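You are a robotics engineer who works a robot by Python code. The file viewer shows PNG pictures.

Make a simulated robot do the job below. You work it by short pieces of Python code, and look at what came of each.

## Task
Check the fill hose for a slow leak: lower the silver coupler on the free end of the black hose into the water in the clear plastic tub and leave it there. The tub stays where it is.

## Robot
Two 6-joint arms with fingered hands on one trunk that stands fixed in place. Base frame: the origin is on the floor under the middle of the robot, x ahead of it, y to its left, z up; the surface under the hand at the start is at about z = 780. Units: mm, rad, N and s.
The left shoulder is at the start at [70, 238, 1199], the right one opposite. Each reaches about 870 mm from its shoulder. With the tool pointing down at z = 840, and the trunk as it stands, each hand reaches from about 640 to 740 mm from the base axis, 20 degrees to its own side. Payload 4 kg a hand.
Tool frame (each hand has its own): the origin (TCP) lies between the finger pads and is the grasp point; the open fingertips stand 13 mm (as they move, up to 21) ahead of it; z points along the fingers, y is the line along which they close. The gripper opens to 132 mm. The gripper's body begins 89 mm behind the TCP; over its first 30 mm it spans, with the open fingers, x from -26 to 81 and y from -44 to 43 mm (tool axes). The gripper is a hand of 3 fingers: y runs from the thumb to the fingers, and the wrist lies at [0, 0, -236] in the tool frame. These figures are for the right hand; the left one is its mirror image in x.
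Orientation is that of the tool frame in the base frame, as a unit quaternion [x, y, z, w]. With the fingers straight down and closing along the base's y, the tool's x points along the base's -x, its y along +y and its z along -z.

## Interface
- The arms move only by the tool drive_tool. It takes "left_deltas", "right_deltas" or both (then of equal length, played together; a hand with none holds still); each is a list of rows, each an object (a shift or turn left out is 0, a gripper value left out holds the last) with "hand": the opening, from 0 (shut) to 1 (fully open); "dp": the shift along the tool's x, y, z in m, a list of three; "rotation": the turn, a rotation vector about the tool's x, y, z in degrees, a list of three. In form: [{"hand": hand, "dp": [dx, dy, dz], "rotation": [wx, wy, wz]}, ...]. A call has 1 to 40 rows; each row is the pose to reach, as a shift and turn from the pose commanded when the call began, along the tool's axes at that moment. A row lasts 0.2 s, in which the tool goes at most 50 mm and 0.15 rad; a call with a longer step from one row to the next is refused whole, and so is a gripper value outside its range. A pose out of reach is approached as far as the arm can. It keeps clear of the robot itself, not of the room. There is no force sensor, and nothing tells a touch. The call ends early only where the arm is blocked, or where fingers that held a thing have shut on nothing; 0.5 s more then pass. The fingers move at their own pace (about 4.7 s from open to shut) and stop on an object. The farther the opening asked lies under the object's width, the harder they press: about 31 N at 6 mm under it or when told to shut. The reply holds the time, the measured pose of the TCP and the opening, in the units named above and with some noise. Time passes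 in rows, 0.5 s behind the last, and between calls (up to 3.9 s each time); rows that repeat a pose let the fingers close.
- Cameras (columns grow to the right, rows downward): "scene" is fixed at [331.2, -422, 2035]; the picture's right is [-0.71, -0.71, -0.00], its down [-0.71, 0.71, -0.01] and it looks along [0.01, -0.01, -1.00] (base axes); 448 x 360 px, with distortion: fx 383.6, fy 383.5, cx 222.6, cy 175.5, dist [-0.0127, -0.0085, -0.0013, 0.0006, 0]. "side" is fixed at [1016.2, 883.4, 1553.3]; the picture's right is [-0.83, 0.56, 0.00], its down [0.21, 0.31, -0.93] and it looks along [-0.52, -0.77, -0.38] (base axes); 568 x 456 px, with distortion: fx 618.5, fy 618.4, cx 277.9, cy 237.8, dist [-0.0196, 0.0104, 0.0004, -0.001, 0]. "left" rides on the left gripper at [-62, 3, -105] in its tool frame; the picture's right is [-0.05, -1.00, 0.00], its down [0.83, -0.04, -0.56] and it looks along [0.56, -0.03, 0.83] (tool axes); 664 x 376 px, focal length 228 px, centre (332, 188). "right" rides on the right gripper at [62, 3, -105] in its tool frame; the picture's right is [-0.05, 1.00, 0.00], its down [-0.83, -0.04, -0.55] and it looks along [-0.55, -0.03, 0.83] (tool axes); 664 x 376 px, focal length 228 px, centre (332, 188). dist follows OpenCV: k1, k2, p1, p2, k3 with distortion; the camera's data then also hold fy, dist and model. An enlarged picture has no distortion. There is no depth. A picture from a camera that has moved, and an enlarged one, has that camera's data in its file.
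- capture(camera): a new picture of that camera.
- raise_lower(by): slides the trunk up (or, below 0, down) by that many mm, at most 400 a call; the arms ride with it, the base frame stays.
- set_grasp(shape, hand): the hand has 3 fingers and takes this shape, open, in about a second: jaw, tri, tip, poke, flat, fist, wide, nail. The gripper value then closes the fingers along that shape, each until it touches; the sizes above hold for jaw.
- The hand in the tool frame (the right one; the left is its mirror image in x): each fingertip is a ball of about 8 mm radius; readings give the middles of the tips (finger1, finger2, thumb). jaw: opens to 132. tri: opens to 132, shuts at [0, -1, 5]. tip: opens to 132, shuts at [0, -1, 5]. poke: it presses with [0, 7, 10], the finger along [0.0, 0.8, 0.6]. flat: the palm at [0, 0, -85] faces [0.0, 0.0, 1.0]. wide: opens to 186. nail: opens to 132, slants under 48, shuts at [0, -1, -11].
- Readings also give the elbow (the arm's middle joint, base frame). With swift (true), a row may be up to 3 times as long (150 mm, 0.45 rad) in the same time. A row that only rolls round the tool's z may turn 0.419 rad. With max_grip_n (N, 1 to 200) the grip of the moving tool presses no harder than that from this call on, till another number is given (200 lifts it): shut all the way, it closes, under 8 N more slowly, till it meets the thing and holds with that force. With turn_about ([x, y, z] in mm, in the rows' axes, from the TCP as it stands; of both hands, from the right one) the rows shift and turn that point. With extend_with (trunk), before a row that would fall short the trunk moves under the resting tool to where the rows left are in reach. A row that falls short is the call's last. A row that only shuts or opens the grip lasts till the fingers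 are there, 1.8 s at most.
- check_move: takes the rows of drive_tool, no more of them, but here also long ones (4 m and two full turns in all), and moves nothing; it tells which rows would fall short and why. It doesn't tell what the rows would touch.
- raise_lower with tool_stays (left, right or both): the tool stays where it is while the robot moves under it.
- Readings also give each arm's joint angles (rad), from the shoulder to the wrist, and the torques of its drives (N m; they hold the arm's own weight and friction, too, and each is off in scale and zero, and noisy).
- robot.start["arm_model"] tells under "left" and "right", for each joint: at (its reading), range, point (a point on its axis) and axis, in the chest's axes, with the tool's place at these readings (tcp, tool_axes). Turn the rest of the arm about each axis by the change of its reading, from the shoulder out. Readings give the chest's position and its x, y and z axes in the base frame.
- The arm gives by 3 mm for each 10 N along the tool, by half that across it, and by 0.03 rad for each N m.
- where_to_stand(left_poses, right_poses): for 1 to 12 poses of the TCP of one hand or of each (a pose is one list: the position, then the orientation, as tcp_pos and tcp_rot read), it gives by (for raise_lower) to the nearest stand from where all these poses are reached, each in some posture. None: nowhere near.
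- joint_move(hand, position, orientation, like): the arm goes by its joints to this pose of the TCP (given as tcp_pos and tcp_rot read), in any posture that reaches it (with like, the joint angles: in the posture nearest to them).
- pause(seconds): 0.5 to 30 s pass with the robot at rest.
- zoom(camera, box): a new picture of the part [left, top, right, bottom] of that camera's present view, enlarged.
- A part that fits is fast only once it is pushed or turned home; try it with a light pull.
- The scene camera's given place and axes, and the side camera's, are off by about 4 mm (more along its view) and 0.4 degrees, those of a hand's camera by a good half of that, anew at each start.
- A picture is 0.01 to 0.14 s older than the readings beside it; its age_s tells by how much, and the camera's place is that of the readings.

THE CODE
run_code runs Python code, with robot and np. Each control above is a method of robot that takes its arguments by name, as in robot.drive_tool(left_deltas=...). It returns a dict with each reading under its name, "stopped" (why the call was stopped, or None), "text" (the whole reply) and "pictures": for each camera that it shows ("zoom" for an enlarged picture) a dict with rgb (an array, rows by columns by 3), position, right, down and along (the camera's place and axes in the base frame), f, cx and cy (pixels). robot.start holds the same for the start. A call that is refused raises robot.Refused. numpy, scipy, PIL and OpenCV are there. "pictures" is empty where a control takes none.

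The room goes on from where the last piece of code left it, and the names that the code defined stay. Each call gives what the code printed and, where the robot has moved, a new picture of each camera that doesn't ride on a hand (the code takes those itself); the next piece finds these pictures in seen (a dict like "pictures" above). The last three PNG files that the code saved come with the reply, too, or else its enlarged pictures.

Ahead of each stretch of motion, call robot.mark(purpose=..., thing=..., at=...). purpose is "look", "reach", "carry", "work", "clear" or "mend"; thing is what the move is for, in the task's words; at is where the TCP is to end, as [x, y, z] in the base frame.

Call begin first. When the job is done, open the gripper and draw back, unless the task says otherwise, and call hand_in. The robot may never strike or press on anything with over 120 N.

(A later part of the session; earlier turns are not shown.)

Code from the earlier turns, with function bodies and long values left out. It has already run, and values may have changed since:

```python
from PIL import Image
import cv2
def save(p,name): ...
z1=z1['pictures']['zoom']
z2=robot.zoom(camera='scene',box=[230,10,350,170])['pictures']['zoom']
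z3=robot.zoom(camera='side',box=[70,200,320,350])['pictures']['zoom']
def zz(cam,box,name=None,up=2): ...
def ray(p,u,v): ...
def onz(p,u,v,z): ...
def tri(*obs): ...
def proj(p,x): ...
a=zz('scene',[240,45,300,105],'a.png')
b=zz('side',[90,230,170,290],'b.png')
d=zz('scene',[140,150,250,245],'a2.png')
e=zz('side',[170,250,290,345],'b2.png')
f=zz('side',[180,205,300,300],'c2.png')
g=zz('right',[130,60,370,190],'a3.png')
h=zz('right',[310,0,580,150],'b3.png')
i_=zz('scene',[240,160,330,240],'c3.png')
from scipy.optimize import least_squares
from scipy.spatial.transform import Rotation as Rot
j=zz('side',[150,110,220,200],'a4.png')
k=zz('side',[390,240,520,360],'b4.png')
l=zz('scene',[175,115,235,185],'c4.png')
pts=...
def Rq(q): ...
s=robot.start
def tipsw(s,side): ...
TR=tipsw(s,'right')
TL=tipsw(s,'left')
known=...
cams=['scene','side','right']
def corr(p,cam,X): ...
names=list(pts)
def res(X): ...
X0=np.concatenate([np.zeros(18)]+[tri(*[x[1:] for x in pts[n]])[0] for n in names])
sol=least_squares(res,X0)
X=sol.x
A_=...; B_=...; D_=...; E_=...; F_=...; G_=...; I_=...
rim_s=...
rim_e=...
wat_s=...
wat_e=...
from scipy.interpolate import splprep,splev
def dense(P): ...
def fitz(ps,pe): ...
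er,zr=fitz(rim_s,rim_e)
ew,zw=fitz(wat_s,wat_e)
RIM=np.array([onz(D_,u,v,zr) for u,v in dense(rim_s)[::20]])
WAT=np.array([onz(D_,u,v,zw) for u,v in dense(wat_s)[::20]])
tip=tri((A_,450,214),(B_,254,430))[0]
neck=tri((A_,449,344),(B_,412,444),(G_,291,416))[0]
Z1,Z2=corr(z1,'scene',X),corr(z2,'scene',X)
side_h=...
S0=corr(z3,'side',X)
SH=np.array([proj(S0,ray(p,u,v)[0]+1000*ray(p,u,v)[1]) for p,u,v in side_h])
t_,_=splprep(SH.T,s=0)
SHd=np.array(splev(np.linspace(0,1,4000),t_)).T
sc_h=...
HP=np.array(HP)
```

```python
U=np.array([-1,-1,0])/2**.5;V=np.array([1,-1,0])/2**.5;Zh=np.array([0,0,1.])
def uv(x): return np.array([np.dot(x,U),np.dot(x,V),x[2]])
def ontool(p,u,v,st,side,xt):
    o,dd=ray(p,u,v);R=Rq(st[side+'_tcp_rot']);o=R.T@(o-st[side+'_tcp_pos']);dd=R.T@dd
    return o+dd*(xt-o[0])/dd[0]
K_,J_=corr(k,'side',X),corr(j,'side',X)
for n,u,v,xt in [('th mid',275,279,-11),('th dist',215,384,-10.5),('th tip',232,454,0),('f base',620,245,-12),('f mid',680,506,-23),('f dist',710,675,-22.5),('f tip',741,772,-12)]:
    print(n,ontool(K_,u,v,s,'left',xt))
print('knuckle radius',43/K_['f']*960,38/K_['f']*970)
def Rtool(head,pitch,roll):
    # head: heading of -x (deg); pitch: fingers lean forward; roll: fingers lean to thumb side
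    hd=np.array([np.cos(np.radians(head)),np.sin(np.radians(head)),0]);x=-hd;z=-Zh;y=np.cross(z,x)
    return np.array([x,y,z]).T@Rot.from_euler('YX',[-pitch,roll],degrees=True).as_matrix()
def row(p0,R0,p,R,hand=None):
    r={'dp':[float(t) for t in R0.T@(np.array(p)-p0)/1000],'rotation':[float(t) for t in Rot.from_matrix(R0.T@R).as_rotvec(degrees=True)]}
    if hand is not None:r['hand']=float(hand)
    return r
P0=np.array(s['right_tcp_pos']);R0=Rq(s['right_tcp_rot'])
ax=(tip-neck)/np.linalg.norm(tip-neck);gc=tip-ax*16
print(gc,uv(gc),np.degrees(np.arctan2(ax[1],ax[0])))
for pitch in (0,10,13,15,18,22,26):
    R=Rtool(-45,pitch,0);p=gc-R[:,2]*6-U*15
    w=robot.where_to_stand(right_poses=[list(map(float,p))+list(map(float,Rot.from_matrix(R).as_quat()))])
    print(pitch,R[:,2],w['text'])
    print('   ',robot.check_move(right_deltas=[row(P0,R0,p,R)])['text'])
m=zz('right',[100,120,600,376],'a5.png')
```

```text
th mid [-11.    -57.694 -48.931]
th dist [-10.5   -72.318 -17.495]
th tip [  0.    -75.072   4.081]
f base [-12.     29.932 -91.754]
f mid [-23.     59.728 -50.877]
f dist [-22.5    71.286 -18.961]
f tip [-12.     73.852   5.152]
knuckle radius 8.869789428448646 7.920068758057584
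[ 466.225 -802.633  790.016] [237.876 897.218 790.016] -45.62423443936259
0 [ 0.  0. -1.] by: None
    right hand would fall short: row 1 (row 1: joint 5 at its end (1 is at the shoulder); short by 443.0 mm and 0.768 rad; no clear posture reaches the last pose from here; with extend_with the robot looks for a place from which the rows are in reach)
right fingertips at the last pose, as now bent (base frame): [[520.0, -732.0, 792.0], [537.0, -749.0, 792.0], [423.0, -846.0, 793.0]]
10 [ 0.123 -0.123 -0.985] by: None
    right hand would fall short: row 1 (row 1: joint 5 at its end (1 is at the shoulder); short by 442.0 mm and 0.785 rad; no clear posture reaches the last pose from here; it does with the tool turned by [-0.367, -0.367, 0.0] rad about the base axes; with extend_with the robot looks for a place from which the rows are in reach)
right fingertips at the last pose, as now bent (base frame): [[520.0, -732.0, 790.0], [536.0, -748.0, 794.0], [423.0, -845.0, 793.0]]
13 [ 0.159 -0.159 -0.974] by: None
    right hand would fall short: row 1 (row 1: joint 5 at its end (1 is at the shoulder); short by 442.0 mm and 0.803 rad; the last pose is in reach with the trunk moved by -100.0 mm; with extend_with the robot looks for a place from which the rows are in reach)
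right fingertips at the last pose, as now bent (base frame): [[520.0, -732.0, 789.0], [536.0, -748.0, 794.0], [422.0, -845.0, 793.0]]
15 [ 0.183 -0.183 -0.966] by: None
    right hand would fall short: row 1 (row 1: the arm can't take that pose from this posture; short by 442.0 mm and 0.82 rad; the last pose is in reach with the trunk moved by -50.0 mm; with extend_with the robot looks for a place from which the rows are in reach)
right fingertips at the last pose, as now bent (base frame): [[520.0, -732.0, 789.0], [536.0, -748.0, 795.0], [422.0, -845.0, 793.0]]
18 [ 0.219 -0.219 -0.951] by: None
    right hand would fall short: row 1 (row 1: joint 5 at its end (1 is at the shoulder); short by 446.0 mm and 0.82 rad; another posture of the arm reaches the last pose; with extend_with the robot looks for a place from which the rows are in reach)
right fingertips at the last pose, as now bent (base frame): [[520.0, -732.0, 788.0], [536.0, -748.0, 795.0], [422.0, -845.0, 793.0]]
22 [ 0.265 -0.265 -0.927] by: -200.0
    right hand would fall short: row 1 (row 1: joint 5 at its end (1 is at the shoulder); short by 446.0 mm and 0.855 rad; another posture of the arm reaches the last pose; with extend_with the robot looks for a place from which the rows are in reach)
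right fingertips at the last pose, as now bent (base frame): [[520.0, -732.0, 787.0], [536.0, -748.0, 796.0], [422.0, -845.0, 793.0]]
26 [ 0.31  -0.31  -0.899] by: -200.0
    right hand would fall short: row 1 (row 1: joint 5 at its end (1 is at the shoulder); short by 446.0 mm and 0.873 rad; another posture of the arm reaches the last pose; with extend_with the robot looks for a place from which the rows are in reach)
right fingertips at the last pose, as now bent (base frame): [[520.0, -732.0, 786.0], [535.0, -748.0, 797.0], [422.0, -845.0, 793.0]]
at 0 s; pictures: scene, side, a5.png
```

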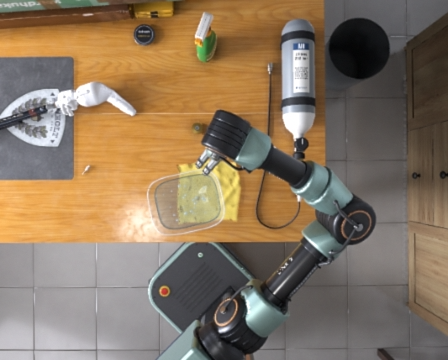

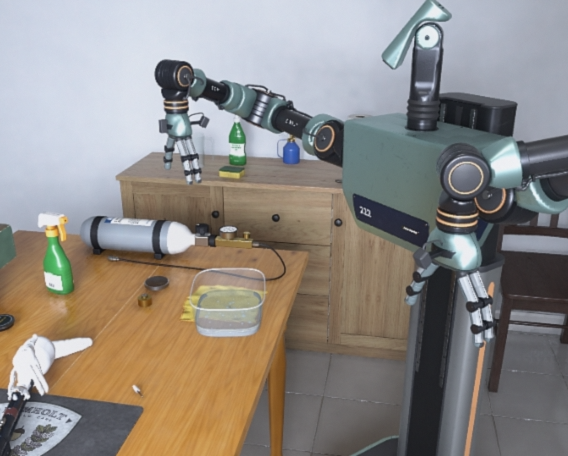

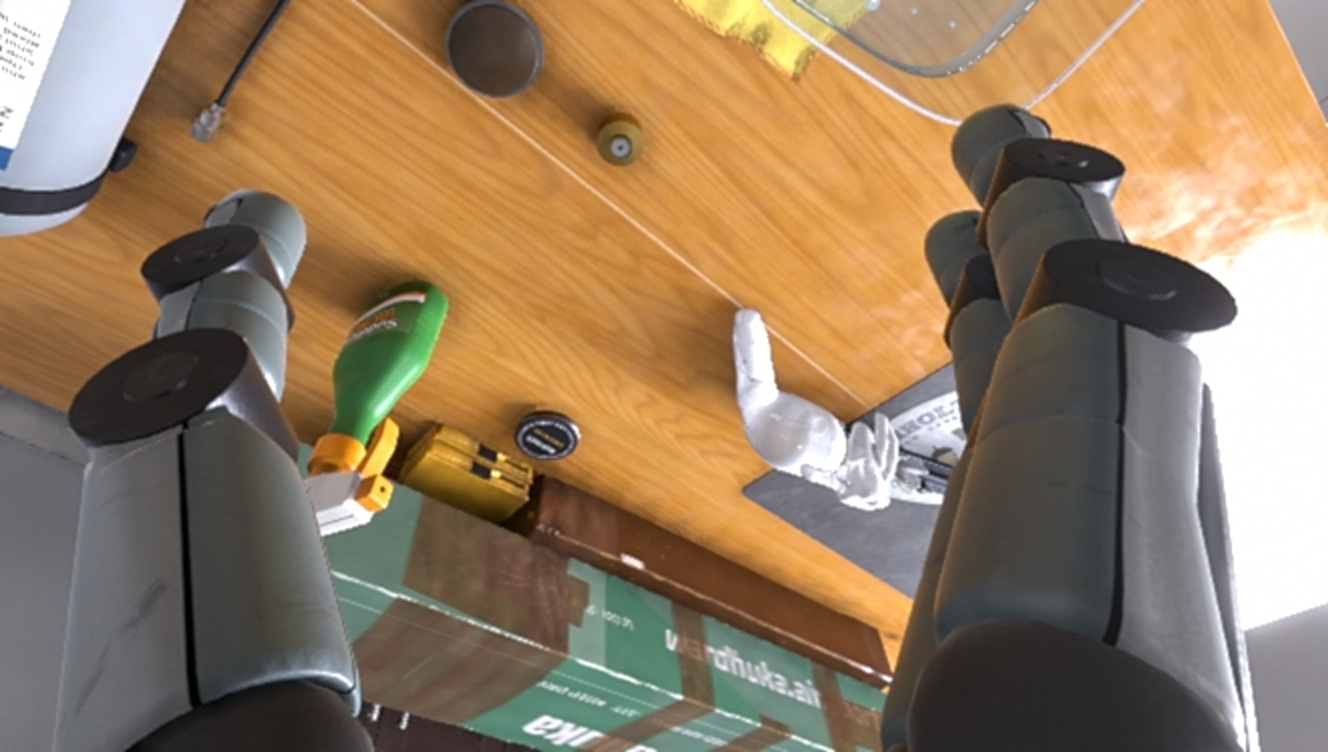

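```python
M=s['arm_model']['right'];q0=np.array(M['at']);RG=np.array(M['range'])
CH=np.array(s['chest position']);CA=np.array(s['chest axes']).T
def fk(q,dz=0,full=False):
    R=np.eye(3);t=np.zeros(3);P=[]
    for i in range(7):
        a_=np.array(M['axis'][i]);p=np.array(M['point'][i]);P.append(R@p+t)
        Ri=Rot.from_rotvec(a_*(q[i]-q0[i])).as_matrix()
        t=t+R@(p-Ri@p);R=R@Ri
    W=lambda x:CH+Zh*dz+CA@x
    out=(W(R@M['tcp']+t),CA@R@np.array(M['tool_axes']).T)
    return out+([W(x) for x in P],) if full else out
print(fk(q0)[0])
idx=[0,1,3,4,5,6]
def ik(p,R,seed,dz=0):
    def f_(x):
        q=np.zeros(7);q[idx]=x;pp,RR=fk(q,dz)
        return np.r_[pp-p,300*Rot.from_matrix(RR.T@R).as_rotvec()]
    x0=np.clip(np.array(seed)[idx],RG[idx,0]+1e-3,RG[idx,1]-1e-3)
    so=least_squares(f_,x0,bounds=(RG[idx,0],RG[idx,1]));q=np.zeros(7);q[idx]=so.x
    return q,round(float(np.linalg.norm(so.fun)),1)
def W(u,v,z): return U*u+V*v+Zh*z
seed=[0.8,1.0,0,0.6,-1.3,1.4,1.8]
for dz in (0,-60,-100,-150):
  for pitch in (14,16,18,20):
    o=[]
    for u,z in ((190,900),(190,797),(210,797)):
        q,er=ik(W(u,891-(z-797)*.27,z),Rtool(-45,pitch,0),seed,dz);o.append((q,er))
    print(dz,pitch,*o)
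print()
for dz in (0,50,100,150,200):
  for z in (800,920):
    for head,pitch in ((60,0),(85,0),(85,10)):
        q,er=ik(np.array([355,-285,z]),Rtool(head,pitch,0),[0,.4,0,1.6,-.3,1.6,1.],dz)
        print(dz,z,head,pitch,q,er,fk(q,dz,True)[2][3])
```

```text
[ 371.49  -490.695 1121.085]
0 14 (array([ 0.604,  1.054,  0.   ,  0.914, -2.374,  1.534,  1.779]), 0.0) (array([ 1.004,  0.86 ,  0.   ,  0.188, -2.696,  1.131,  1.491]), 4.6) (array([ 0.984,  0.889,  0.   ,  0.188, -2.662,  1.127,  1.459]), 6.7)
0 16 (array([ 0.528,  1.084,  0.   ,  0.978, -2.32 ,  1.494,  1.825]), 0.0) (array([ 0.893,  0.87 ,  0.   ,  0.324, -2.626,  1.155,  1.533]), 0.0) (array([ 0.976,  0.89 ,  0.   ,  0.188, -2.65 ,  1.099,  1.455]), 0.9)
0 18 (array([ 0.453,  1.117,  0.   ,  1.037, -2.272,  1.447,  1.87 ]), 0.0) (array([ 0.736,  0.892,  0.   ,  0.511, -2.537,  1.18 ,  1.61 ]), 0.0) (array([ 0.751,  0.916,  0.   ,  0.457, -2.516,  1.158,  1.558]), 0.0)
0 20 (array([ 0.378,  1.151,  0.   ,  1.091, -2.227,  1.395,  1.917]), 0.0) (array([ 0.637,  0.911,  0.   ,  0.622, -2.484,  1.169,  1.665]), 0.0) (array([ 0.636,  0.937,  0.   ,  0.582, -2.451,  1.15 ,  1.62 ]), 0.0)
-60 14 (array([ 0.718,  1.082,  0.   ,  0.949, -2.411,  1.666,  1.769]), 0.0) (array([ 0.888,  0.92 ,  0.   ,  0.503, -2.618,  1.365,  1.584]), 0.0) (array([ 0.909,  0.944,  0.   ,  0.447, -2.612,  1.342,  1.536]), 0.0)
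-60 16 (array([ 0.64 ,  1.117,  0.   ,  1.012, -2.348,  1.626,  1.816]), 0.0) (array([ 0.776,  0.944,  0.   ,  0.627, -2.542,  1.363,  1.64 ]), 0.0) (array([ 0.778,  0.971,  0.   ,  0.587, -2.52 ,  1.345,  1.598]), 0.0)
-60 18 (array([ 0.561,  1.155,  0.   ,  1.071, -2.286,  1.578,  1.864]), 0.0) (array([ 0.685,  0.967,  0.   ,  0.721, -2.484,  1.346,  1.689]), 0.0) (array([ 0.676,  0.996,  0.   ,  0.689, -2.451,  1.328,  1.651]), 0.0)
-60 20 (array([ 0.479,  1.197,  0.   ,  1.126, -2.226,  1.523,  1.912]), 0.0) (array([ 0.604,  0.99 ,  0.   ,  0.799, -2.435,  1.318,  1.736]), 0.0) (array([ 0.588,  1.02 ,  0.   ,  0.771, -2.395,  1.299,  1.701]), 0.0)
-100 14 (array([ 0.835,  1.077,  0.   ,  0.943, -2.48 ,  1.756,  1.739]), 0.0) (array([ 0.893,  0.952,  0.   ,  0.605, -2.61 ,  1.471,  1.612]), 0.0) (array([ 0.901,  0.979,  0.   ,  0.564, -2.596,  1.453,  1.571]), 0.0)
-100 16 (array([ 0.757,  1.113,  0.   ,  1.008, -2.41 ,  1.721,  1.786]), 0.0) (array([ 0.795,  0.978,  0.   ,  0.708, -2.538,  1.46 ,  1.662]), 0.0) (array([ 0.792,  1.007,  0.   ,  0.674, -2.512,  1.443,  1.625]), 0.0)
-100 18 (array([ 0.679,  1.152,  0.   ,  1.069, -2.342,  1.677,  1.834]), 0.0) (array([ 0.71 ,  1.004,  0.   ,  0.792, -2.477,  1.438,  1.709]), 0.0) (array([ 0.697,  1.035,  0.   ,  0.763, -2.443,  1.42 ,  1.675]), 0.0)
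-100 20 (array([ 0.597,  1.195,  0.   ,  1.125, -2.275,  1.625,  1.883]), 0.0) (array([ 0.63 ,  1.03 ,  0.   ,  0.865, -2.425,  1.407,  1.755]), 0.0) (array([ 0.61 ,  1.063,  0.   ,  0.839, -2.383,  1.387,  1.724]), 0.0)
-150 14 (array([ 1.022,  1.046,  0.   ,  0.903, -2.619,  1.86 ,  1.673]), 0.0) (array([ 0.968,  0.974,  0.   ,  0.66 , -2.646,  1.582,  1.613]), 0.0) (array([ 0.974,  1.002,  0.   ,  0.623, -2.633,  1.565,  1.575]), 0.0)
-150 16 (array([ 0.946,  1.079,  0.   ,  0.972, -2.544,  1.836,  1.72 ]), 0.0) (array([ 0.874,  1.002,  0.   ,  0.755, -2.571,  1.57 ,  1.661]), 0.0) (array([ 0.87 ,  1.032,  0.   ,  0.725, -2.547,  1.554,  1.626]), 0.0)
-150 18 (array([ 0.871,  1.116,  0.   ,  1.036, -2.471,  1.803,  1.767]), 0.0) (array([ 0.79 ,  1.03 ,  0.   ,  0.836, -2.505,  1.547,  1.708]), 0.0) (array([ 0.777,  1.063,  0.   ,  0.809, -2.472,  1.53 ,  1.676]), 0.0)
-150 20 (array([ 0.793,  1.157,  0.   ,  1.095, -2.399,  1.762,  1.815]), 0.0) (array([ 0.71 ,  1.06 ,  0.   ,  0.907, -2.445,  1.516,  1.754]), 0.0) (array([ 0.689,  1.096,  0.   ,  0.883, -2.403,  1.496,  1.725]), 0.0)

0 800 60 0 [-0.132  0.447  0.     2.25  -2.618  2.007  0.843] 17.0 [  61.111 -375.967  909.01 ]
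0 800 85 0 [-0.132  0.447  0.     2.25  -2.618  2.007  0.407] 17.0 [  61.124 -375.962  909.007]
0 800 85 10 [-0.13   0.601  0.     2.21  -2.324  1.883  0.519] 0.0 [  65.175 -418.861  933.571]
0 920 60 0 [ 0.056  0.929  0.     2.433 -1.967  2.007  1.302] 32.5 [ 110.298 -494.297 1009.677]
0 920 85 0 [ 0.056  0.929  0.     2.433 -1.967  2.007  0.866] 32.5 [ 110.303 -494.293 1009.673]
0 920 85 10 [ 0.109  0.86   0.     2.357 -1.901  2.007  0.843] 1.3 [ 122.227 -480.335  994.813]
50 800 60 0 [-0.141  0.272  0.     2.135 -2.849  1.972  0.68 ] 0.0 [  55.702 -323.54   939.606]
50 800 85 0 [-0.141  0.272  0.     2.135 -2.849  1.972  0.244] 0.0 [  55.718 -323.535  939.604]
50 800 85 10 [-0.181  0.499  0.     2.108 -2.459  1.799  0.39 ] 0.0 [  48.262 -390.926  967.306]
50 920 60 0 [-0.054  0.763  0.     2.381 -2.209  2.007  1.144] 29.6 [  86.903 -458.998 1016.54 ]
50 920 85 0 [-0.054  0.763  0.     2.38  -2.209  2.007  0.707] 29.6 [  86.911 -458.993 1016.536]
50 920 85 10 [-0.009  0.753  0.     2.313 -2.091  1.969  0.712] 0.0 [  97.569 -456.794 1015.491]
100 800 60 0 [-0.185  0.259  0.     2.013 -2.862  1.811  0.641] 5.9 [  42.175 -319.732  989.476]
100 800 85 0 [-0.184  0.259  0.     2.013 -2.862  1.811  0.205] 5.9 [  42.191 -319.73   989.474]
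100 800 85 10 [-0.208  0.411  0.     1.985 -2.563  1.697  0.277] 0.0 [  38.192 -365.718 1005.899]
100 920 60 0 [-0.121  0.545  0.     2.294 -2.492  2.007  0.935] 22.6 [  66.128 -403.743 1023.854]
100 920 85 0 [-0.121  0.545  0.     2.294 -2.492  2.007  0.499] 22.6 [  66.14  -403.738 1023.85 ]
100 920 85 10 [-0.101  0.645  0.     2.245 -2.262  1.911  0.574] 0.0 [  73.584 -430.244 1041.694]
150 800 60 0 [-0.201  0.247  0.     1.869 -2.862  1.655  0.599] 12.9 [  36.967 -315.876 1038.983]
150 800 85 0 [-0.201  0.247  0.     1.869 -2.862  1.655  0.163] 12.9 [  36.983 -315.874 1038.981]
150 800 85 10 [-0.212  0.34   0.     1.84  -2.638  1.582  0.181] 0.0 [  35.414 -344.261 1047.736]
150 920 60 0 [-0.132  0.313  0.     2.18  -2.792  2.007  0.723] 4.4 [  59.259 -336.2   1043.262]
150 920 85 0 [-0.132  0.313  0.     2.18  -2.792  2.007  0.286] 4.4 [  59.274 -336.196 1043.26 ]
150 920 85 10 [-0.164  0.538  0.     2.152 -2.409  1.835  0.439] 0.0 [  54.258 -401.883 1073.146]
200 800 60 0 [-0.191  0.227  0.     1.702 -2.862  1.503  0.55 ] 19.1 [  39.718 -309.808 1087.238]
200 800 85 0 [-0.191  0.227  0.     1.702 -2.862  1.503  0.114] 19.1 [  39.734 -309.807 1087.236]
200 800 85 10 [-0.193  0.281  0.     1.672 -2.69   1.457  0.097] 0.0 [  40.026 -326.544 1091.563]
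200 920 60 0 [-0.17   0.262  0.     2.064 -2.862  1.875  0.655] 3.0 [  46.604 -320.482 1089.315]
200 920 85 0 [-0.17   0.262  0.     2.064 -2.862  1.875  0.219] 3.0 [  46.62  -320.48  1089.313]
200 920 85 10 [-0.2    0.445  0.     2.037 -2.525  1.74   0.32 ] 0.0 [  41.355 -375.377 1109.983]
at 0 s; pictures: none, as the robot has not moved
```

```python
Rg=Rtool(-45,15,0)
hover=W(186,872,975)
qh,er=ik(hover,Rg,seed,0);print(qh,er)
for t in np.linspace(0,1,9):
    p,R,P=fk(q0+(qh-q0)*t,0,True);print(uv(p),uv(R[:,2]),uv(P[3]))
print('spray',uv(tri((Z2,30,40),(corr(s['pictures']['side'],'side',X),52,217))[0]))
print('straps',uv(onz(Z2,203,80,837)),uv(onz(Z2,203,215,837)),'feet',uv(tri((G_,342,62),(B_,1003,385))[0]),uv(tri((G_,119,512),(B_,42,300))[0]))
# tank outline from three views: circle in the u-z plane
def tang(p,u,v):
    o,dd=ray(p,u,v);o=uv(o)[[0,2]];dd=uv(dd)[[0,2]];dd/=np.linalg.norm(dd);return o,np.array([-dd[1],dd[0]])
T=[tang(A_,590,266),tang(Z2,279,140),tang(G_,160,330),tang(G_,88,480),tang(B_,500,316),tang(S0,150,97)]
so=least_squares(lambda x:[abs(n@(x[:2]-o))-x[2] for o,n in T],[320,837,51]);print('tank',so.x,so.fun);TANK=so.x
try:
    import matplotlib;print('mpl')
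except Exception as ex: print(ex)
```

```text
[ 0.804  1.055  0.     0.912 -2.484  1.681  1.738] 0.0
[  84.291  609.657 1121.085] [-0.     0.001 -1.   ] [ 333.142  454.29  1237.259]
[  88.55   661.681 1123.053] [-0.082  0.088 -0.993] [ 327.631  461.505 1216.4  ]
[  99.338  710.267 1120.717] [-0.133  0.167 -0.977] [ 319.388  468.87  1196.529]
[ 114.794  754.084 1112.309] [-0.157  0.231 -0.96 ] [ 308.521  476.283 1177.911]
[ 132.669  792.007 1096.875] [-0.156  0.277 -0.948] [ 295.168  483.626 1160.79 ]
[ 150.627  823.165 1074.343] [-0.136  0.303 -0.943] [ 279.494  490.768 1145.385]
[ 166.538  846.984 1045.475] [-0.101  0.308 -0.946] [ 261.688  497.568 1131.889]
[ 178.703  863.223 1011.719] [-0.054  0.292 -0.955] [ 241.964  503.876 1120.463]
[186. 872. 975.] [ 0.     0.259 -0.966] [ 220.554  509.536 1111.236]
spray [ 28.744 946.854 996.295]
straps [265.501 953.433 837.   ] [264.234 763.103 837.   ] feet [267.223 754.054 800.358] [269.884 966.698 795.159]
tank [319.181 839.864  50.789] [-0.359 -0.292  0.082 -0.008  0.272  0.306]
No module named 'matplotlib'
at 0 s; pictures: none, as the robot has not moved
```

```python
import time
from scipy.optimize import minimize
from scipy.spatial import cKDTree
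hp=np.array([uv(x) for x in np.delete(HP,[14],axis=0)]);hp[5,2]=793;hp[6,2]=787
tk,_=splprep(hp.T,s=20);dd_=np.array(splev(np.linspace(0,1,3000),tk)).T;sl=np.r_[0,np.cumsum(np.linalg.norm(np.diff(dd_,axis=0),axis=1))]
N=40;ds=sl[-1]/N;print('hose length',sl[-1])
H0=np.array([np.interp(np.linspace(0,sl[-1],N+1),sl,dd_[:,i]) for i in range(3)]).T
H0=np.vstack([H0[0]+[0,ds,0],H0,H0[-1]+[0,ds,0],H0[-1]+[0,2*ds,0]])
RIMu=np.array([uv(onz(D_,u,v,zr)) for u,v in dense(rim_s)]);kd=cKDTree(RIMu)
def relax(Hc,fixed,Lg,Wc,mu=.6):
    n=len(Hc);w=np.ones(n)*ds;w[-2:]+=Wc/2;EI=Lg**3;kb=np.ones(n-2)*EI/ds**3;kb[-1]*=10
    fl=np.ones(n)*784.3;fl[-3:]=790
    fr=mu*w*(Hc[:,2]<fl+1);free=np.ones(n,bool);free[fixed]=False;ks=400
    ts=np.linspace(0,1,4,endpoint=False)
    def E(x):
        H=Hc.copy();H[free]=x.reshape(-1,3);g=np.zeros_like(H)
        e=np.diff(H,axis=0);L=np.linalg.norm(e,axis=1);en=.5*ks*np.sum((L-ds)**2);t=(ks*(L-ds)/L)[:,None]*e;g[1:]+=t;g[:-1]-=t
        c=np.diff(e,axis=0);en+=.5*np.sum(kb[:,None]*c*c);c=c*kb[:,None];g[2:]+=c;g[1:-1]-=2*c;g[:-2]+=c
        en+=np.sum(w*(H[:,2]-784));g[:,2]+=w
        pe=np.minimum(H[:,2]-fl,0);en+=.5*300*np.sum(pe**2);g[:,2]+=300*pe
        m=H[:,:2]-Hc[:,:2];r=np.sqrt(np.sum(m*m,1)+.05);en+=np.sum(fr*r);g[:,:2]+=(fr/r)[:,None]*m
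        for t in ts:
            Q=H[20:-1]*(1-t)+H[21:]*t;di,ii=kd.query(Q,distance_upper_bound=8);o=np.where(di<8)[0]
            for a_ in o:
                en+=.5*60*(8-di[a_])**2;ff=-60*(8-di[a_])*(Q[a_]-RIMu[ii[a_]])/di[a_];g[20+a_]+=ff*(1-t);g[21+a_]+=ff*t
        return en,g[free].ravel()
    so=minimize(E,Hc[free].ravel(),jac=True,method='L-BFGS-B',options=dict(maxiter=350))
    H=Hc.copy();H[free]=so.x.reshape(-1,3);return H
from scipy.interpolate import PchipInterpolator,CubicSpline
def simul(way,Lg,Wc):
    sp=PchipInterpolator(np.arange(len(way)),np.array(way,float));H=H0.copy();out=[]
    for t in np.linspace(0,len(way)-1,25):
        u,v,z,hd=sp(t);dv=np.array([np.cos(np.radians(hd+135)),np.sin(np.radians(hd+135)),0]);c_=np.array([u,v,z])
        H[-3]=c_-dv*ds;H[-2]=c_;H[-1]=c_+dv*ds;H=relax(H,[0,1,-3,-2,-1],Lg,Wc);out.append(H.copy())
    for _ in range(3):H=relax(H,[0,1],Lg,Wc)
    out.append(H);return out
def draw(out):
    im=np.full((640,560,3),255,np.uint8);px=lambda P:np.c_[P[:,0]+180,940-P[:,1]].astype(np.int32)
    cv2.polylines(im,[px(RIMu)],True,(0,0,255),1);cv2.circle(im,(290,232),29,(90,60,0),2);cv2.circle(im,(180,241),14,(90,60,0),2);cv2.line(im,(0,610),(560,610),(0,0,0))
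    for H in out[:-1:2]+out[-1:]:
        P=px(H)
        for i in range(len(P)-1):cv2.line(im,tuple(map(int,P[i])),tuple(map(int,P[i+1])),(255,0,0) if H[i,2]<800 else (0,160,0),3 if H is out[-1] else 1)
    return im
print('tub',uv(np.array([349.8,-306.1,0])))
way=[(210,890,790,-30),(205,870,860,-25),(160,770,905,0),(70,640,915,35),(-15,520,905,68),(-40,470,860,80),(-45,460,797,82)]
t0=time.time();ims=[draw(simul(way,Lg,Wc)) for Lg,Wc in ((60,600),(90,300))];print(time.time()-t0)
Image.fromarray(np.hstack(ims)).save('sim.png')
```

```text
hose length 677.4984355212563
tub [-30.901 463.791   0.   ]
1.9020390510559082
at 0 s; pictures: sim.png
```

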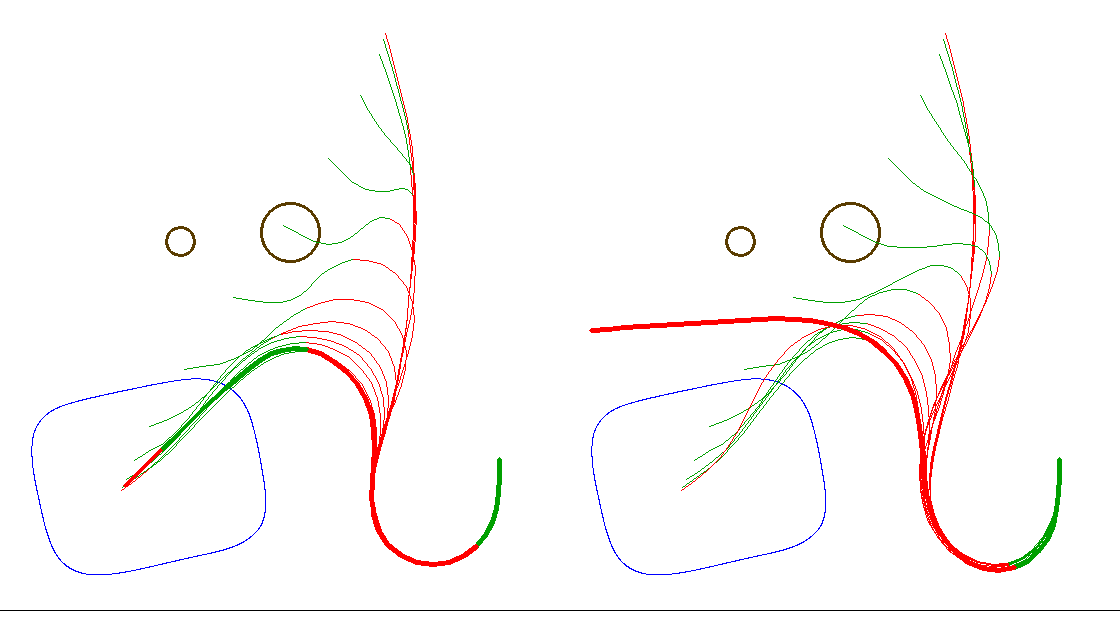

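```python
def fl(x): return [float(t) for t in x]
def show(r):
    global st
    st=r;R=Rq(r['right_tcp_rot'])
    print('t',r['t'],'stopped',r['stopped'],'tcp',uv(np.array(r['right_tcp_pos'])),'open',r['right_opening'],'chest',r['chest position'])
    print(' axes x',uv(R[:,0]),'y',uv(R[:,1]),'z',uv(R[:,2]))
    print(' tips',r['right_fingertips'],[uv(t) for t in tipsw(r,'right')])
    print(' q',r['right_joint angles'],'tau',r['right_joint torques'])
robot.mark(purpose='reach',thing='silver coupler',at=fl(W(190,891,798)))
r=robot.joint_move(hand='right',position=fl(W(184,880,945)),orientation=fl(Rot.from_matrix(Rg).as_quat()),like=fl(qh));show(r)
r=robot.raise_lower(by=-60);show(r)
c1=robot.capture(camera='right')['pictures']['right'];save(c1,'h1.png')
c2=zz('right',[170,90,350,230],'h2.png',up=1)
b1=zz('side',[70,180,190,290],'s1.png')
```

```text
t 2.8 stopped None tcp [184.343 880.277 944.4  ] open 131.8 chest [1.6, -0.6, 1198.7]
 axes x [ 0.003 -0.966 -0.259] y [-1.    -0.002 -0.003] z [ 0.002  0.259 -0.966]
 tips [[12.0, 74.1, 5.0], [-12.5, 74.2, 5.0], [0.7, -74.3, 4.2]] [array([110.288, 869.809, 936.265]), array([110.117, 893.475, 942.602]), array([258.653, 880.858, 940.364])]
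 q [0.799, 1.023, 0.0, 0.843, -2.512, 1.611, 1.712] tau [11.62, 9.54, 0.08, 4.11, -0.17, -0.08, 0.02]
t 4.1 stopped None tcp [184.626 881.974 885.   ] open 131.8 chest [1.6, -0.5, 1138.8]
 axes x [ 0.001 -0.966 -0.258] y [-1.    -0.001 -0.001] z [ 0.     0.258 -0.966]
 tips [[12.0, 74.1, 5.0], [-12.5, 74.2, 5.0], [0.7, -74.3, 4.2]] [array([110.538, 871.618, 877.027]), array([110.417, 895.289, 883.345]), array([258.928, 882.433, 880.809])]
 q [0.806, 1.019, 0.0, 0.836, -2.517, 1.607, 1.709] tau [10.74, 9.34, 0.06, 3.85, -0.1, -0.16, 0.0]
at 4 s; pictures: scene, side, h1.png, h2.png, s1.png
```

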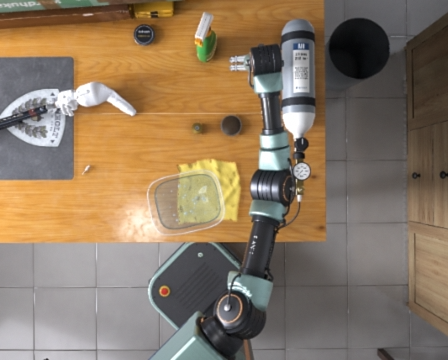

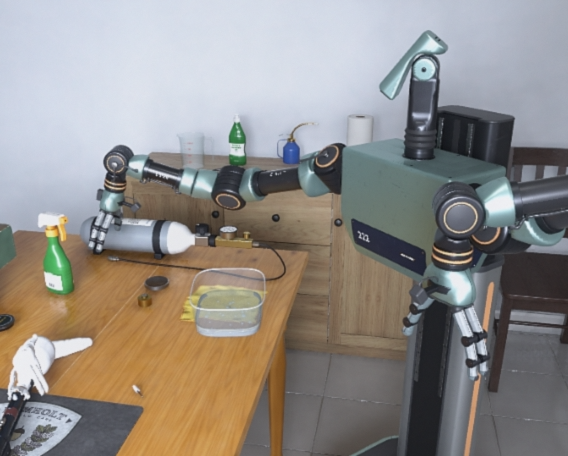

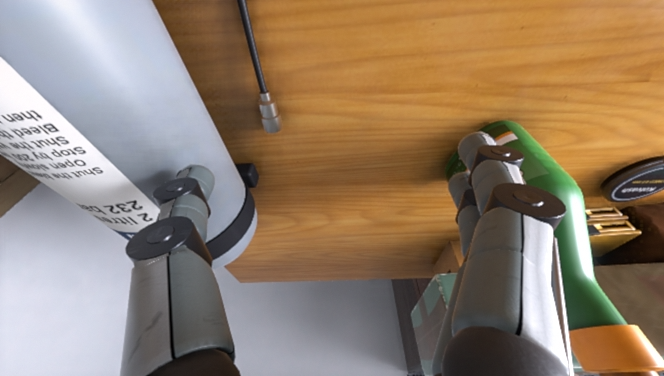

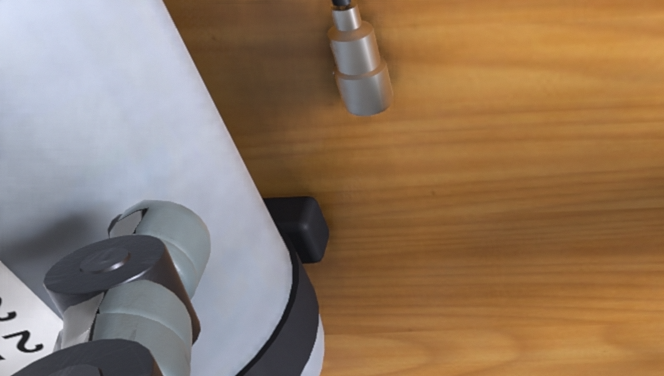

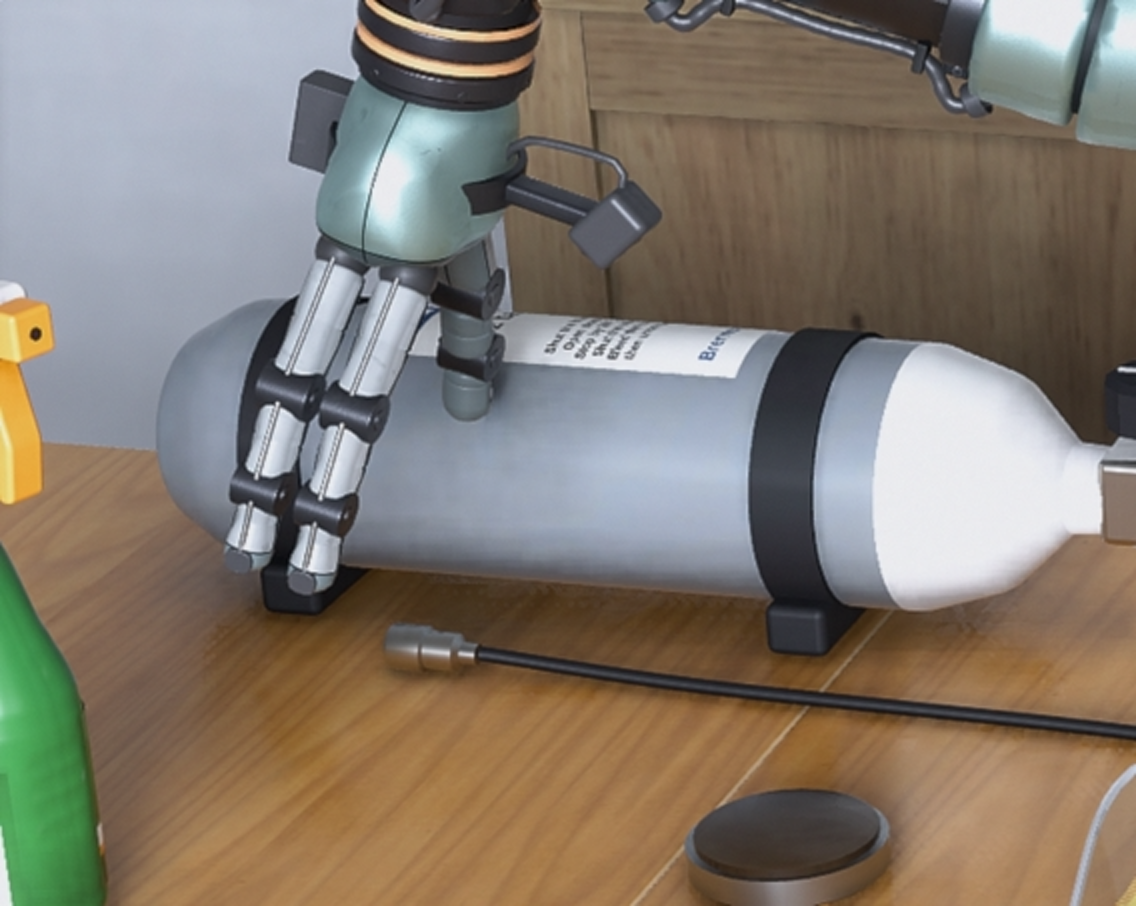

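```python
c3=zz('right',[215,75,325,140],'h3.png',up=2)
C3=corr(c3,'right',X);C1=corr(c1,'right',X);C2=corr(c2,'right',X);B1=corr(b1,'side',X)
print(proj(C3,neck),proj(C3,tip),[proj(B1,t) for t in tipsw(st,'right')])
def overlay(p,tip,neck,name):
    im=np.ascontiguousarray(p['rgb']).astype(np.uint8).copy();ax=(tip-neck)/np.linalg.norm(tip-neck);e1=np.cross(ax,Zh);e1/=np.linalg.norm(e1);e2=np.cross(ax,e1)
    for d0,rr in ((0,8.1),(14,8.1),(28,6.8),(35.7,3.7)):
        P=np.array([proj(p,tip-ax*d0+rr*(e1*np.cos(t)+e2*np.sin(t))) for t in np.linspace(0,6.283,40)])
        cv2.polylines(im,[P.round().astype(np.int32)],True,(0,255,0),1)
    Image.fromarray(im).save(name)
overlay(C3,tip,neck,'h4.png')
for o,n in (tang(C2,163,0),tang(C2,262,198)):print('tank gap',abs(n@(TANK[:2]-o))-TANK[2])
b2=zz('side',[85,205,145,275],'s2.png')
B2=corr(b2,'side',X);print([proj(B2,t) for t in tipsw(st,'right')])
```

```text
[606.517 188.774] [721.622 628.619] [array([309.642, 570.661]), array([241.733, 548.371]), array([464.8  , 400.213])]
tank gap -1.036998255991854
tank gap -0.9681606022707214
[array([355.483, 573.082]), array([248.82 , 538.072]), array([599.187, 305.364])]
at 4 s; pictures: h3.png, h4.png, s2.png
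```

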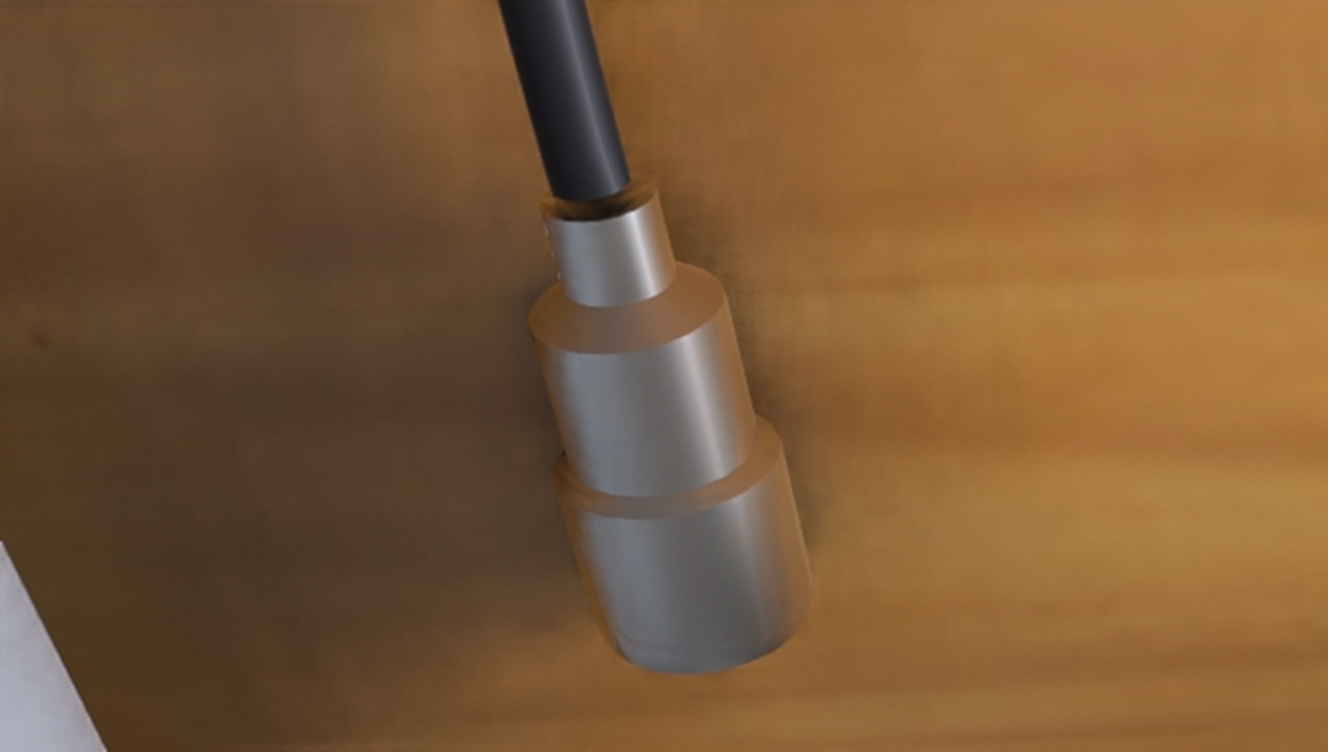

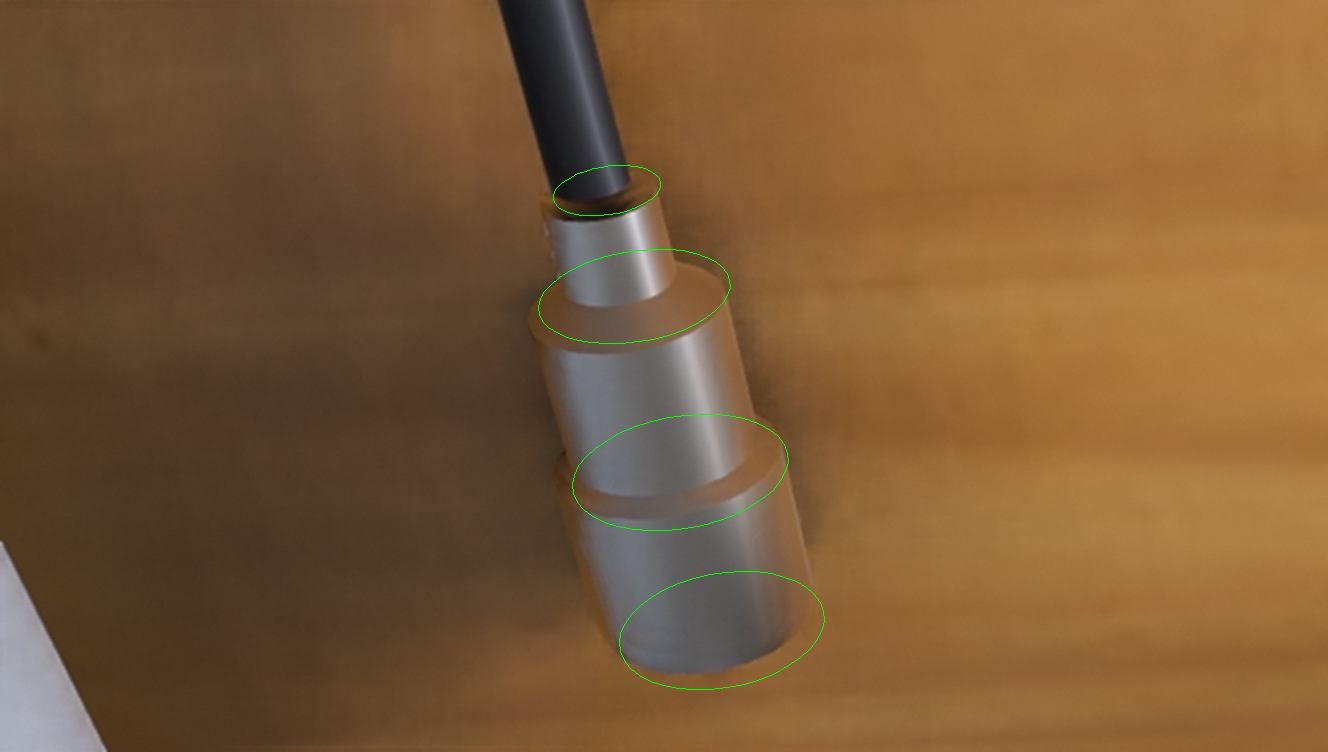

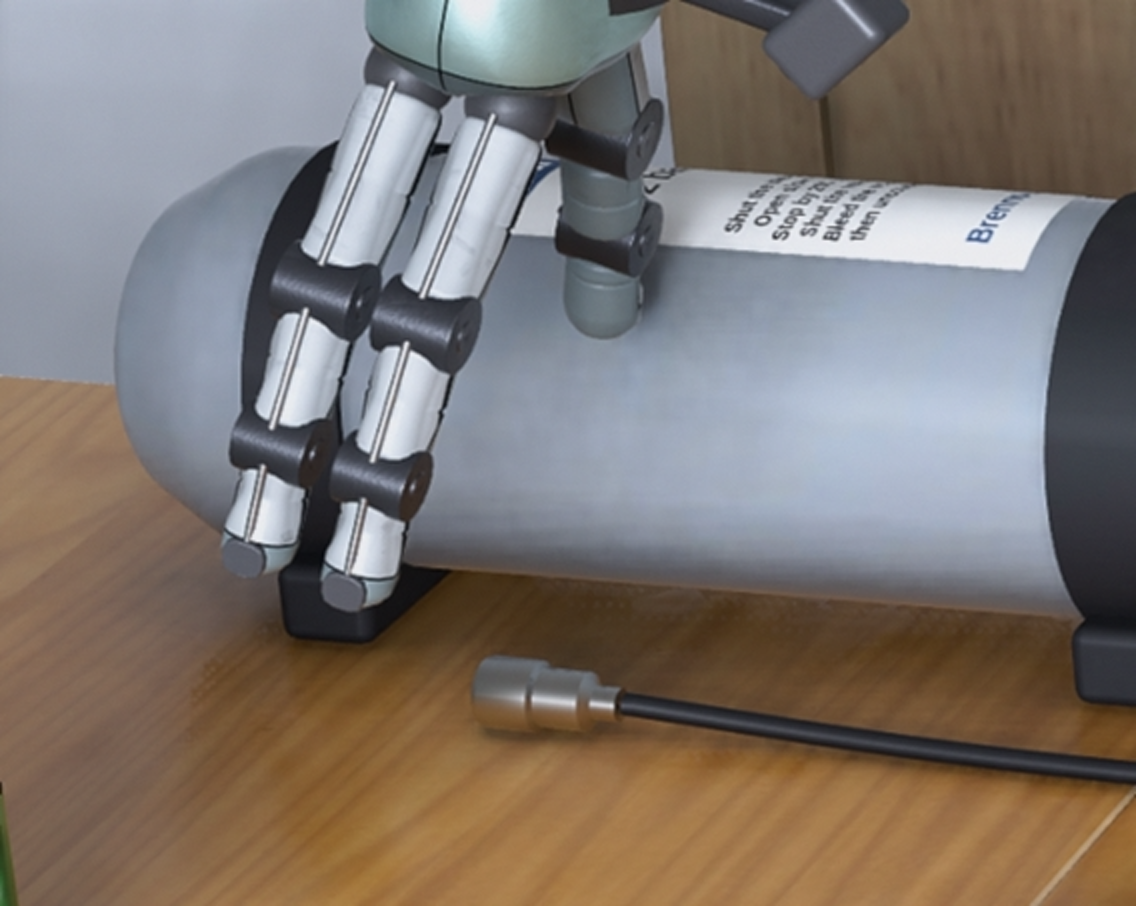

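```python
def drive(poses,check=False,base=None,**kw):
    p0,R0=base if base is not None else (np.array(st['right_tcp_pos']),Rq(st['right_tcp_rot']))
    rows=[row(p0,R0,p,R,hn) for p,R,hn in poses]
    if check:
        print(robot.check_move(right_deltas=rows)['text']);return
    r=robot.drive_tool(right_deltas=rows,**kw);show(r);return r
Rg=Rtool(-45,14,0)
poses=[(W(u,v,z),Rtool(-45,pt,0),hn) for u,v,z,pt,hn in [(185,883,876,15,.96),(186,885,859,14.8,.92),(187.5,887,840,14.5,.88),(190,889,822,14.2,.85),(192,890,811,14,.85),(193,890,806,14,.85)]]
drive(poses,check=True)
r=drive(poses)
c1=robot.capture(camera='right')['pictures']['right'];save(c1,'h1.png')
c2=zz('right',[120,110,360,270],'h2.png',up=2)
b2=zz('side',[85,220,145,290],'s2.png')
```

```text
every row is in reach
right fingertips at the last pose, as now bent (base frame): [[537.0, -704.0, 798.0], [553.0, -721.0, 804.0], [440.0, -818.0, 802.0]]
t 6.4 stopped None tcp [191.555 888.904 805.9  ] open 109.8 chest [1.8, -0.2, 1138.9]
 axes x [ 0.004 -0.97  -0.243] y [-1.    -0.004 -0.001] z [-0.     0.243 -0.97 ]
 tips [[12.2, 63.4, 4.9], [-12.0, 64.1, 5.3], [-0.2, -65.2, 4.3]] [array([128.206, 878.001, 798.129]), array([127.405, 901.57 , 803.618]), array([256.753, 890.408, 801.834])]
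 q [0.815, 0.949, 0.0, 0.607, -2.56, 1.41, 1.62] tau [11.46, 10.35, 0.08, 4.61, -0.01, -0.1, 0.04]
at 6 s; pictures: scene, side, h1.png, h2.png, s2.png
```

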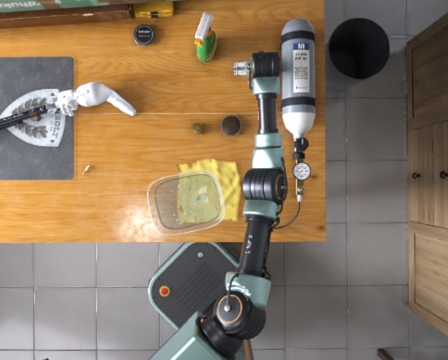

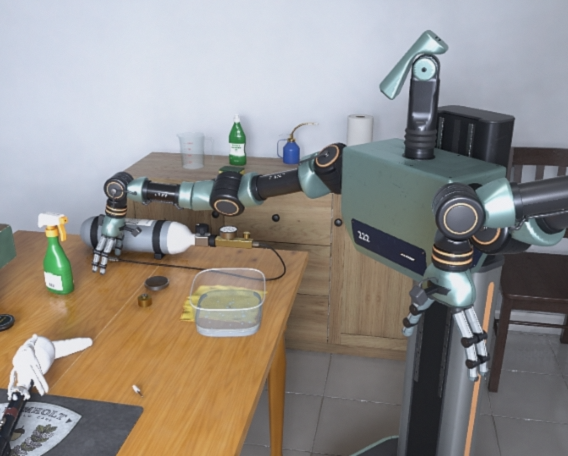

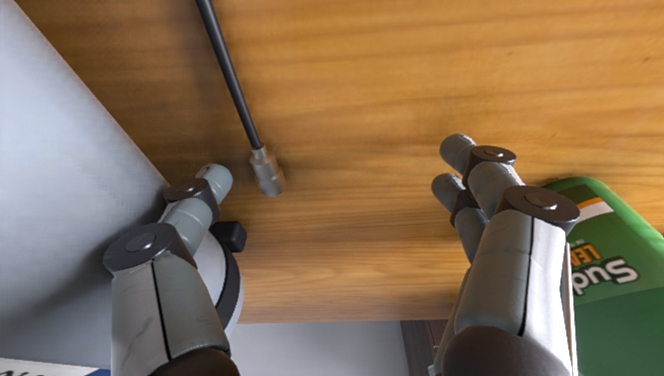

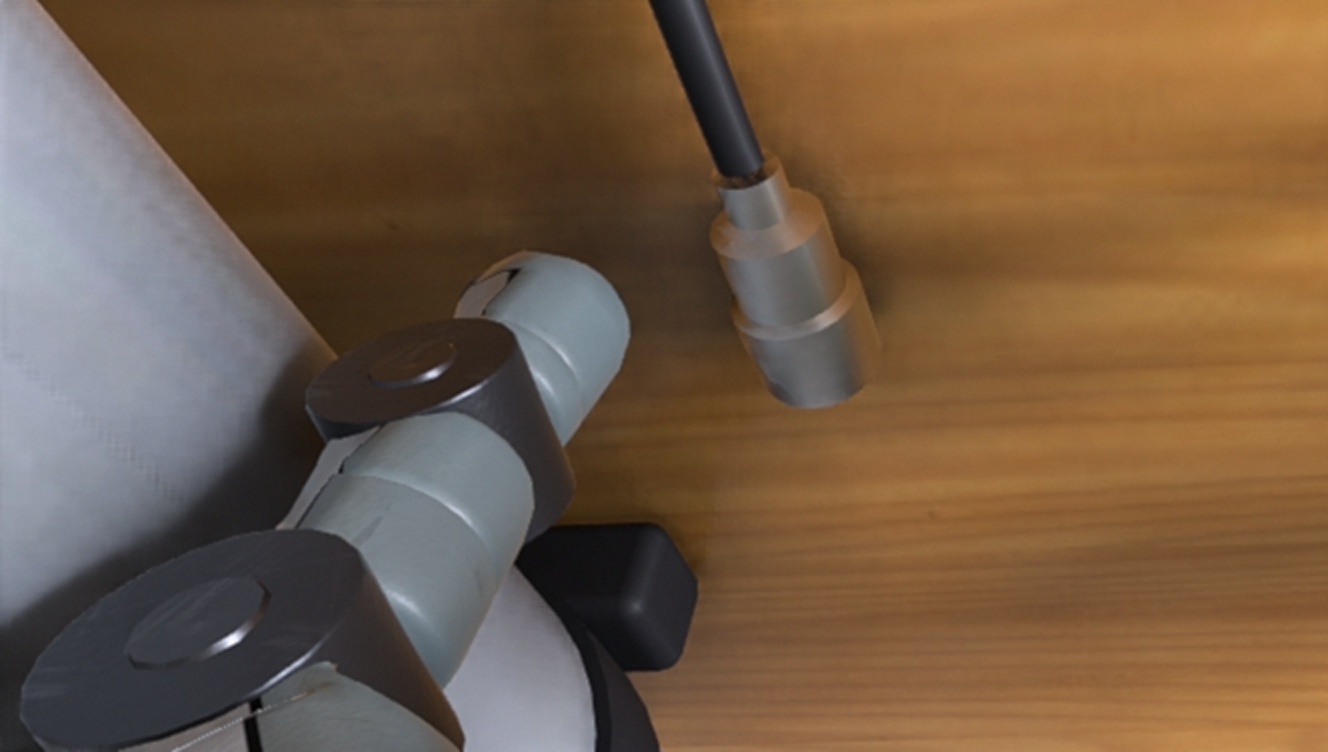

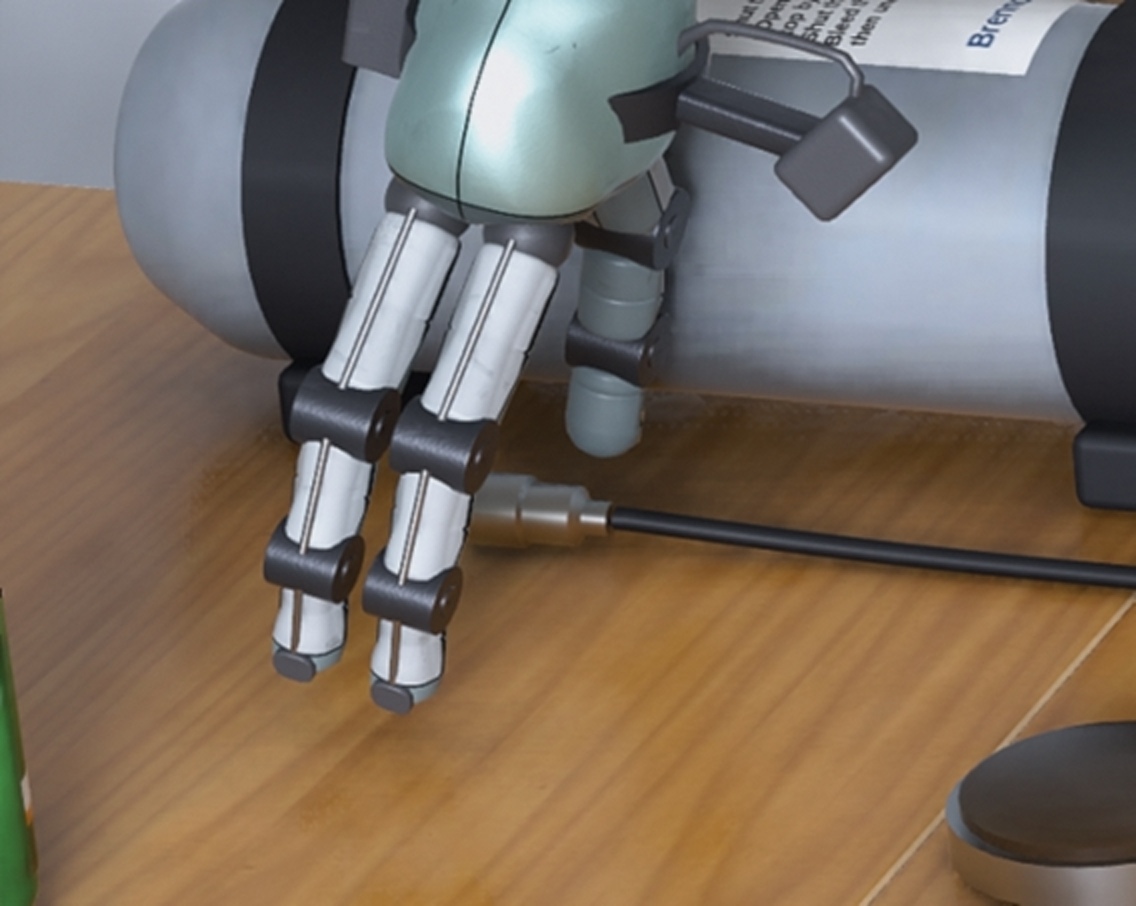

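```python
C2=corr(c2,'right',X);B2=corr(b2,'side',X)
def totool(x): return Rq(st['right_tcp_rot']).T@(x-np.array(st['right_tcp_pos']))
mid=tri((C2,197,620),(B2,677,225));di=tri((C2,411,360),(B2,655,350))
print('mid',uv(mid[0]),totool(mid[0]),mid[1]);print('dist',uv(di[0]),totool(di[0]),di[1])
print('gap',np.linalg.norm(uv(mid[0])[[0,2]]-TANK[:2])-TANK[2]-9)
n2=tri((C2,745,172),(B2,609,518));print('neck',uv(n2[0]),n2[1],uv(tri((C2,745,172),(C3,599,195))[0]))
print('thumb',uv(tri((C2,545,322),(B2,603,424))[0]))
for op in (110,90,70,50,30,14):
  for sl_ in (-6,10):
    ty=op/2+9.5;dj=np.array([ty+23*np.sin(np.radians(sl_)),4.3-23*np.cos(np.radians(sl_))])-[30,-91];L=np.linalg.norm(dj)
    an=np.arctan2(dj[0],dj[1])+np.arccos((50.5**2+L*L-34.5**2)/(2*50.5*L));print(op,sl_,round(30+50.5*np.sin(an),1),round(-91+50.5*np.cos(an),1),end=' | ')
  print()
```

```text
mid [248.895 861.164 857.978] [ 14.5   -57.271 -57.264] [0.0, 0.0]
dist [256.785 873.971 822.773] [ 10.66  -65.183 -20.005] [0.5, 0.5]
gap 12.79357991253957
neck [233.153 878.363 789.966] [0.6, 0.6] [236.372 879.502 788.321]
thumb [257.468 889.354 802.467]
110 -6 63.3 -53.1 | 110 10 62.5 -52.3 | 
90 -6 61.7 -51.7 | 90 10 62.8 -52.6 | 
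70 -6 58.2 -49.1 | 70 10 60.4 -50.7 | 
50 -6 53.0 -46.0 | 50 10 56.3 -47.9 | 
30 -6 46.3 -43.2 | 30 10 50.6 -44.9 | 
14 -6 39.9 -41.5 | 14 10 44.9 -42.7 |
at 6 s; pictures: none, as the robot has not moved
```

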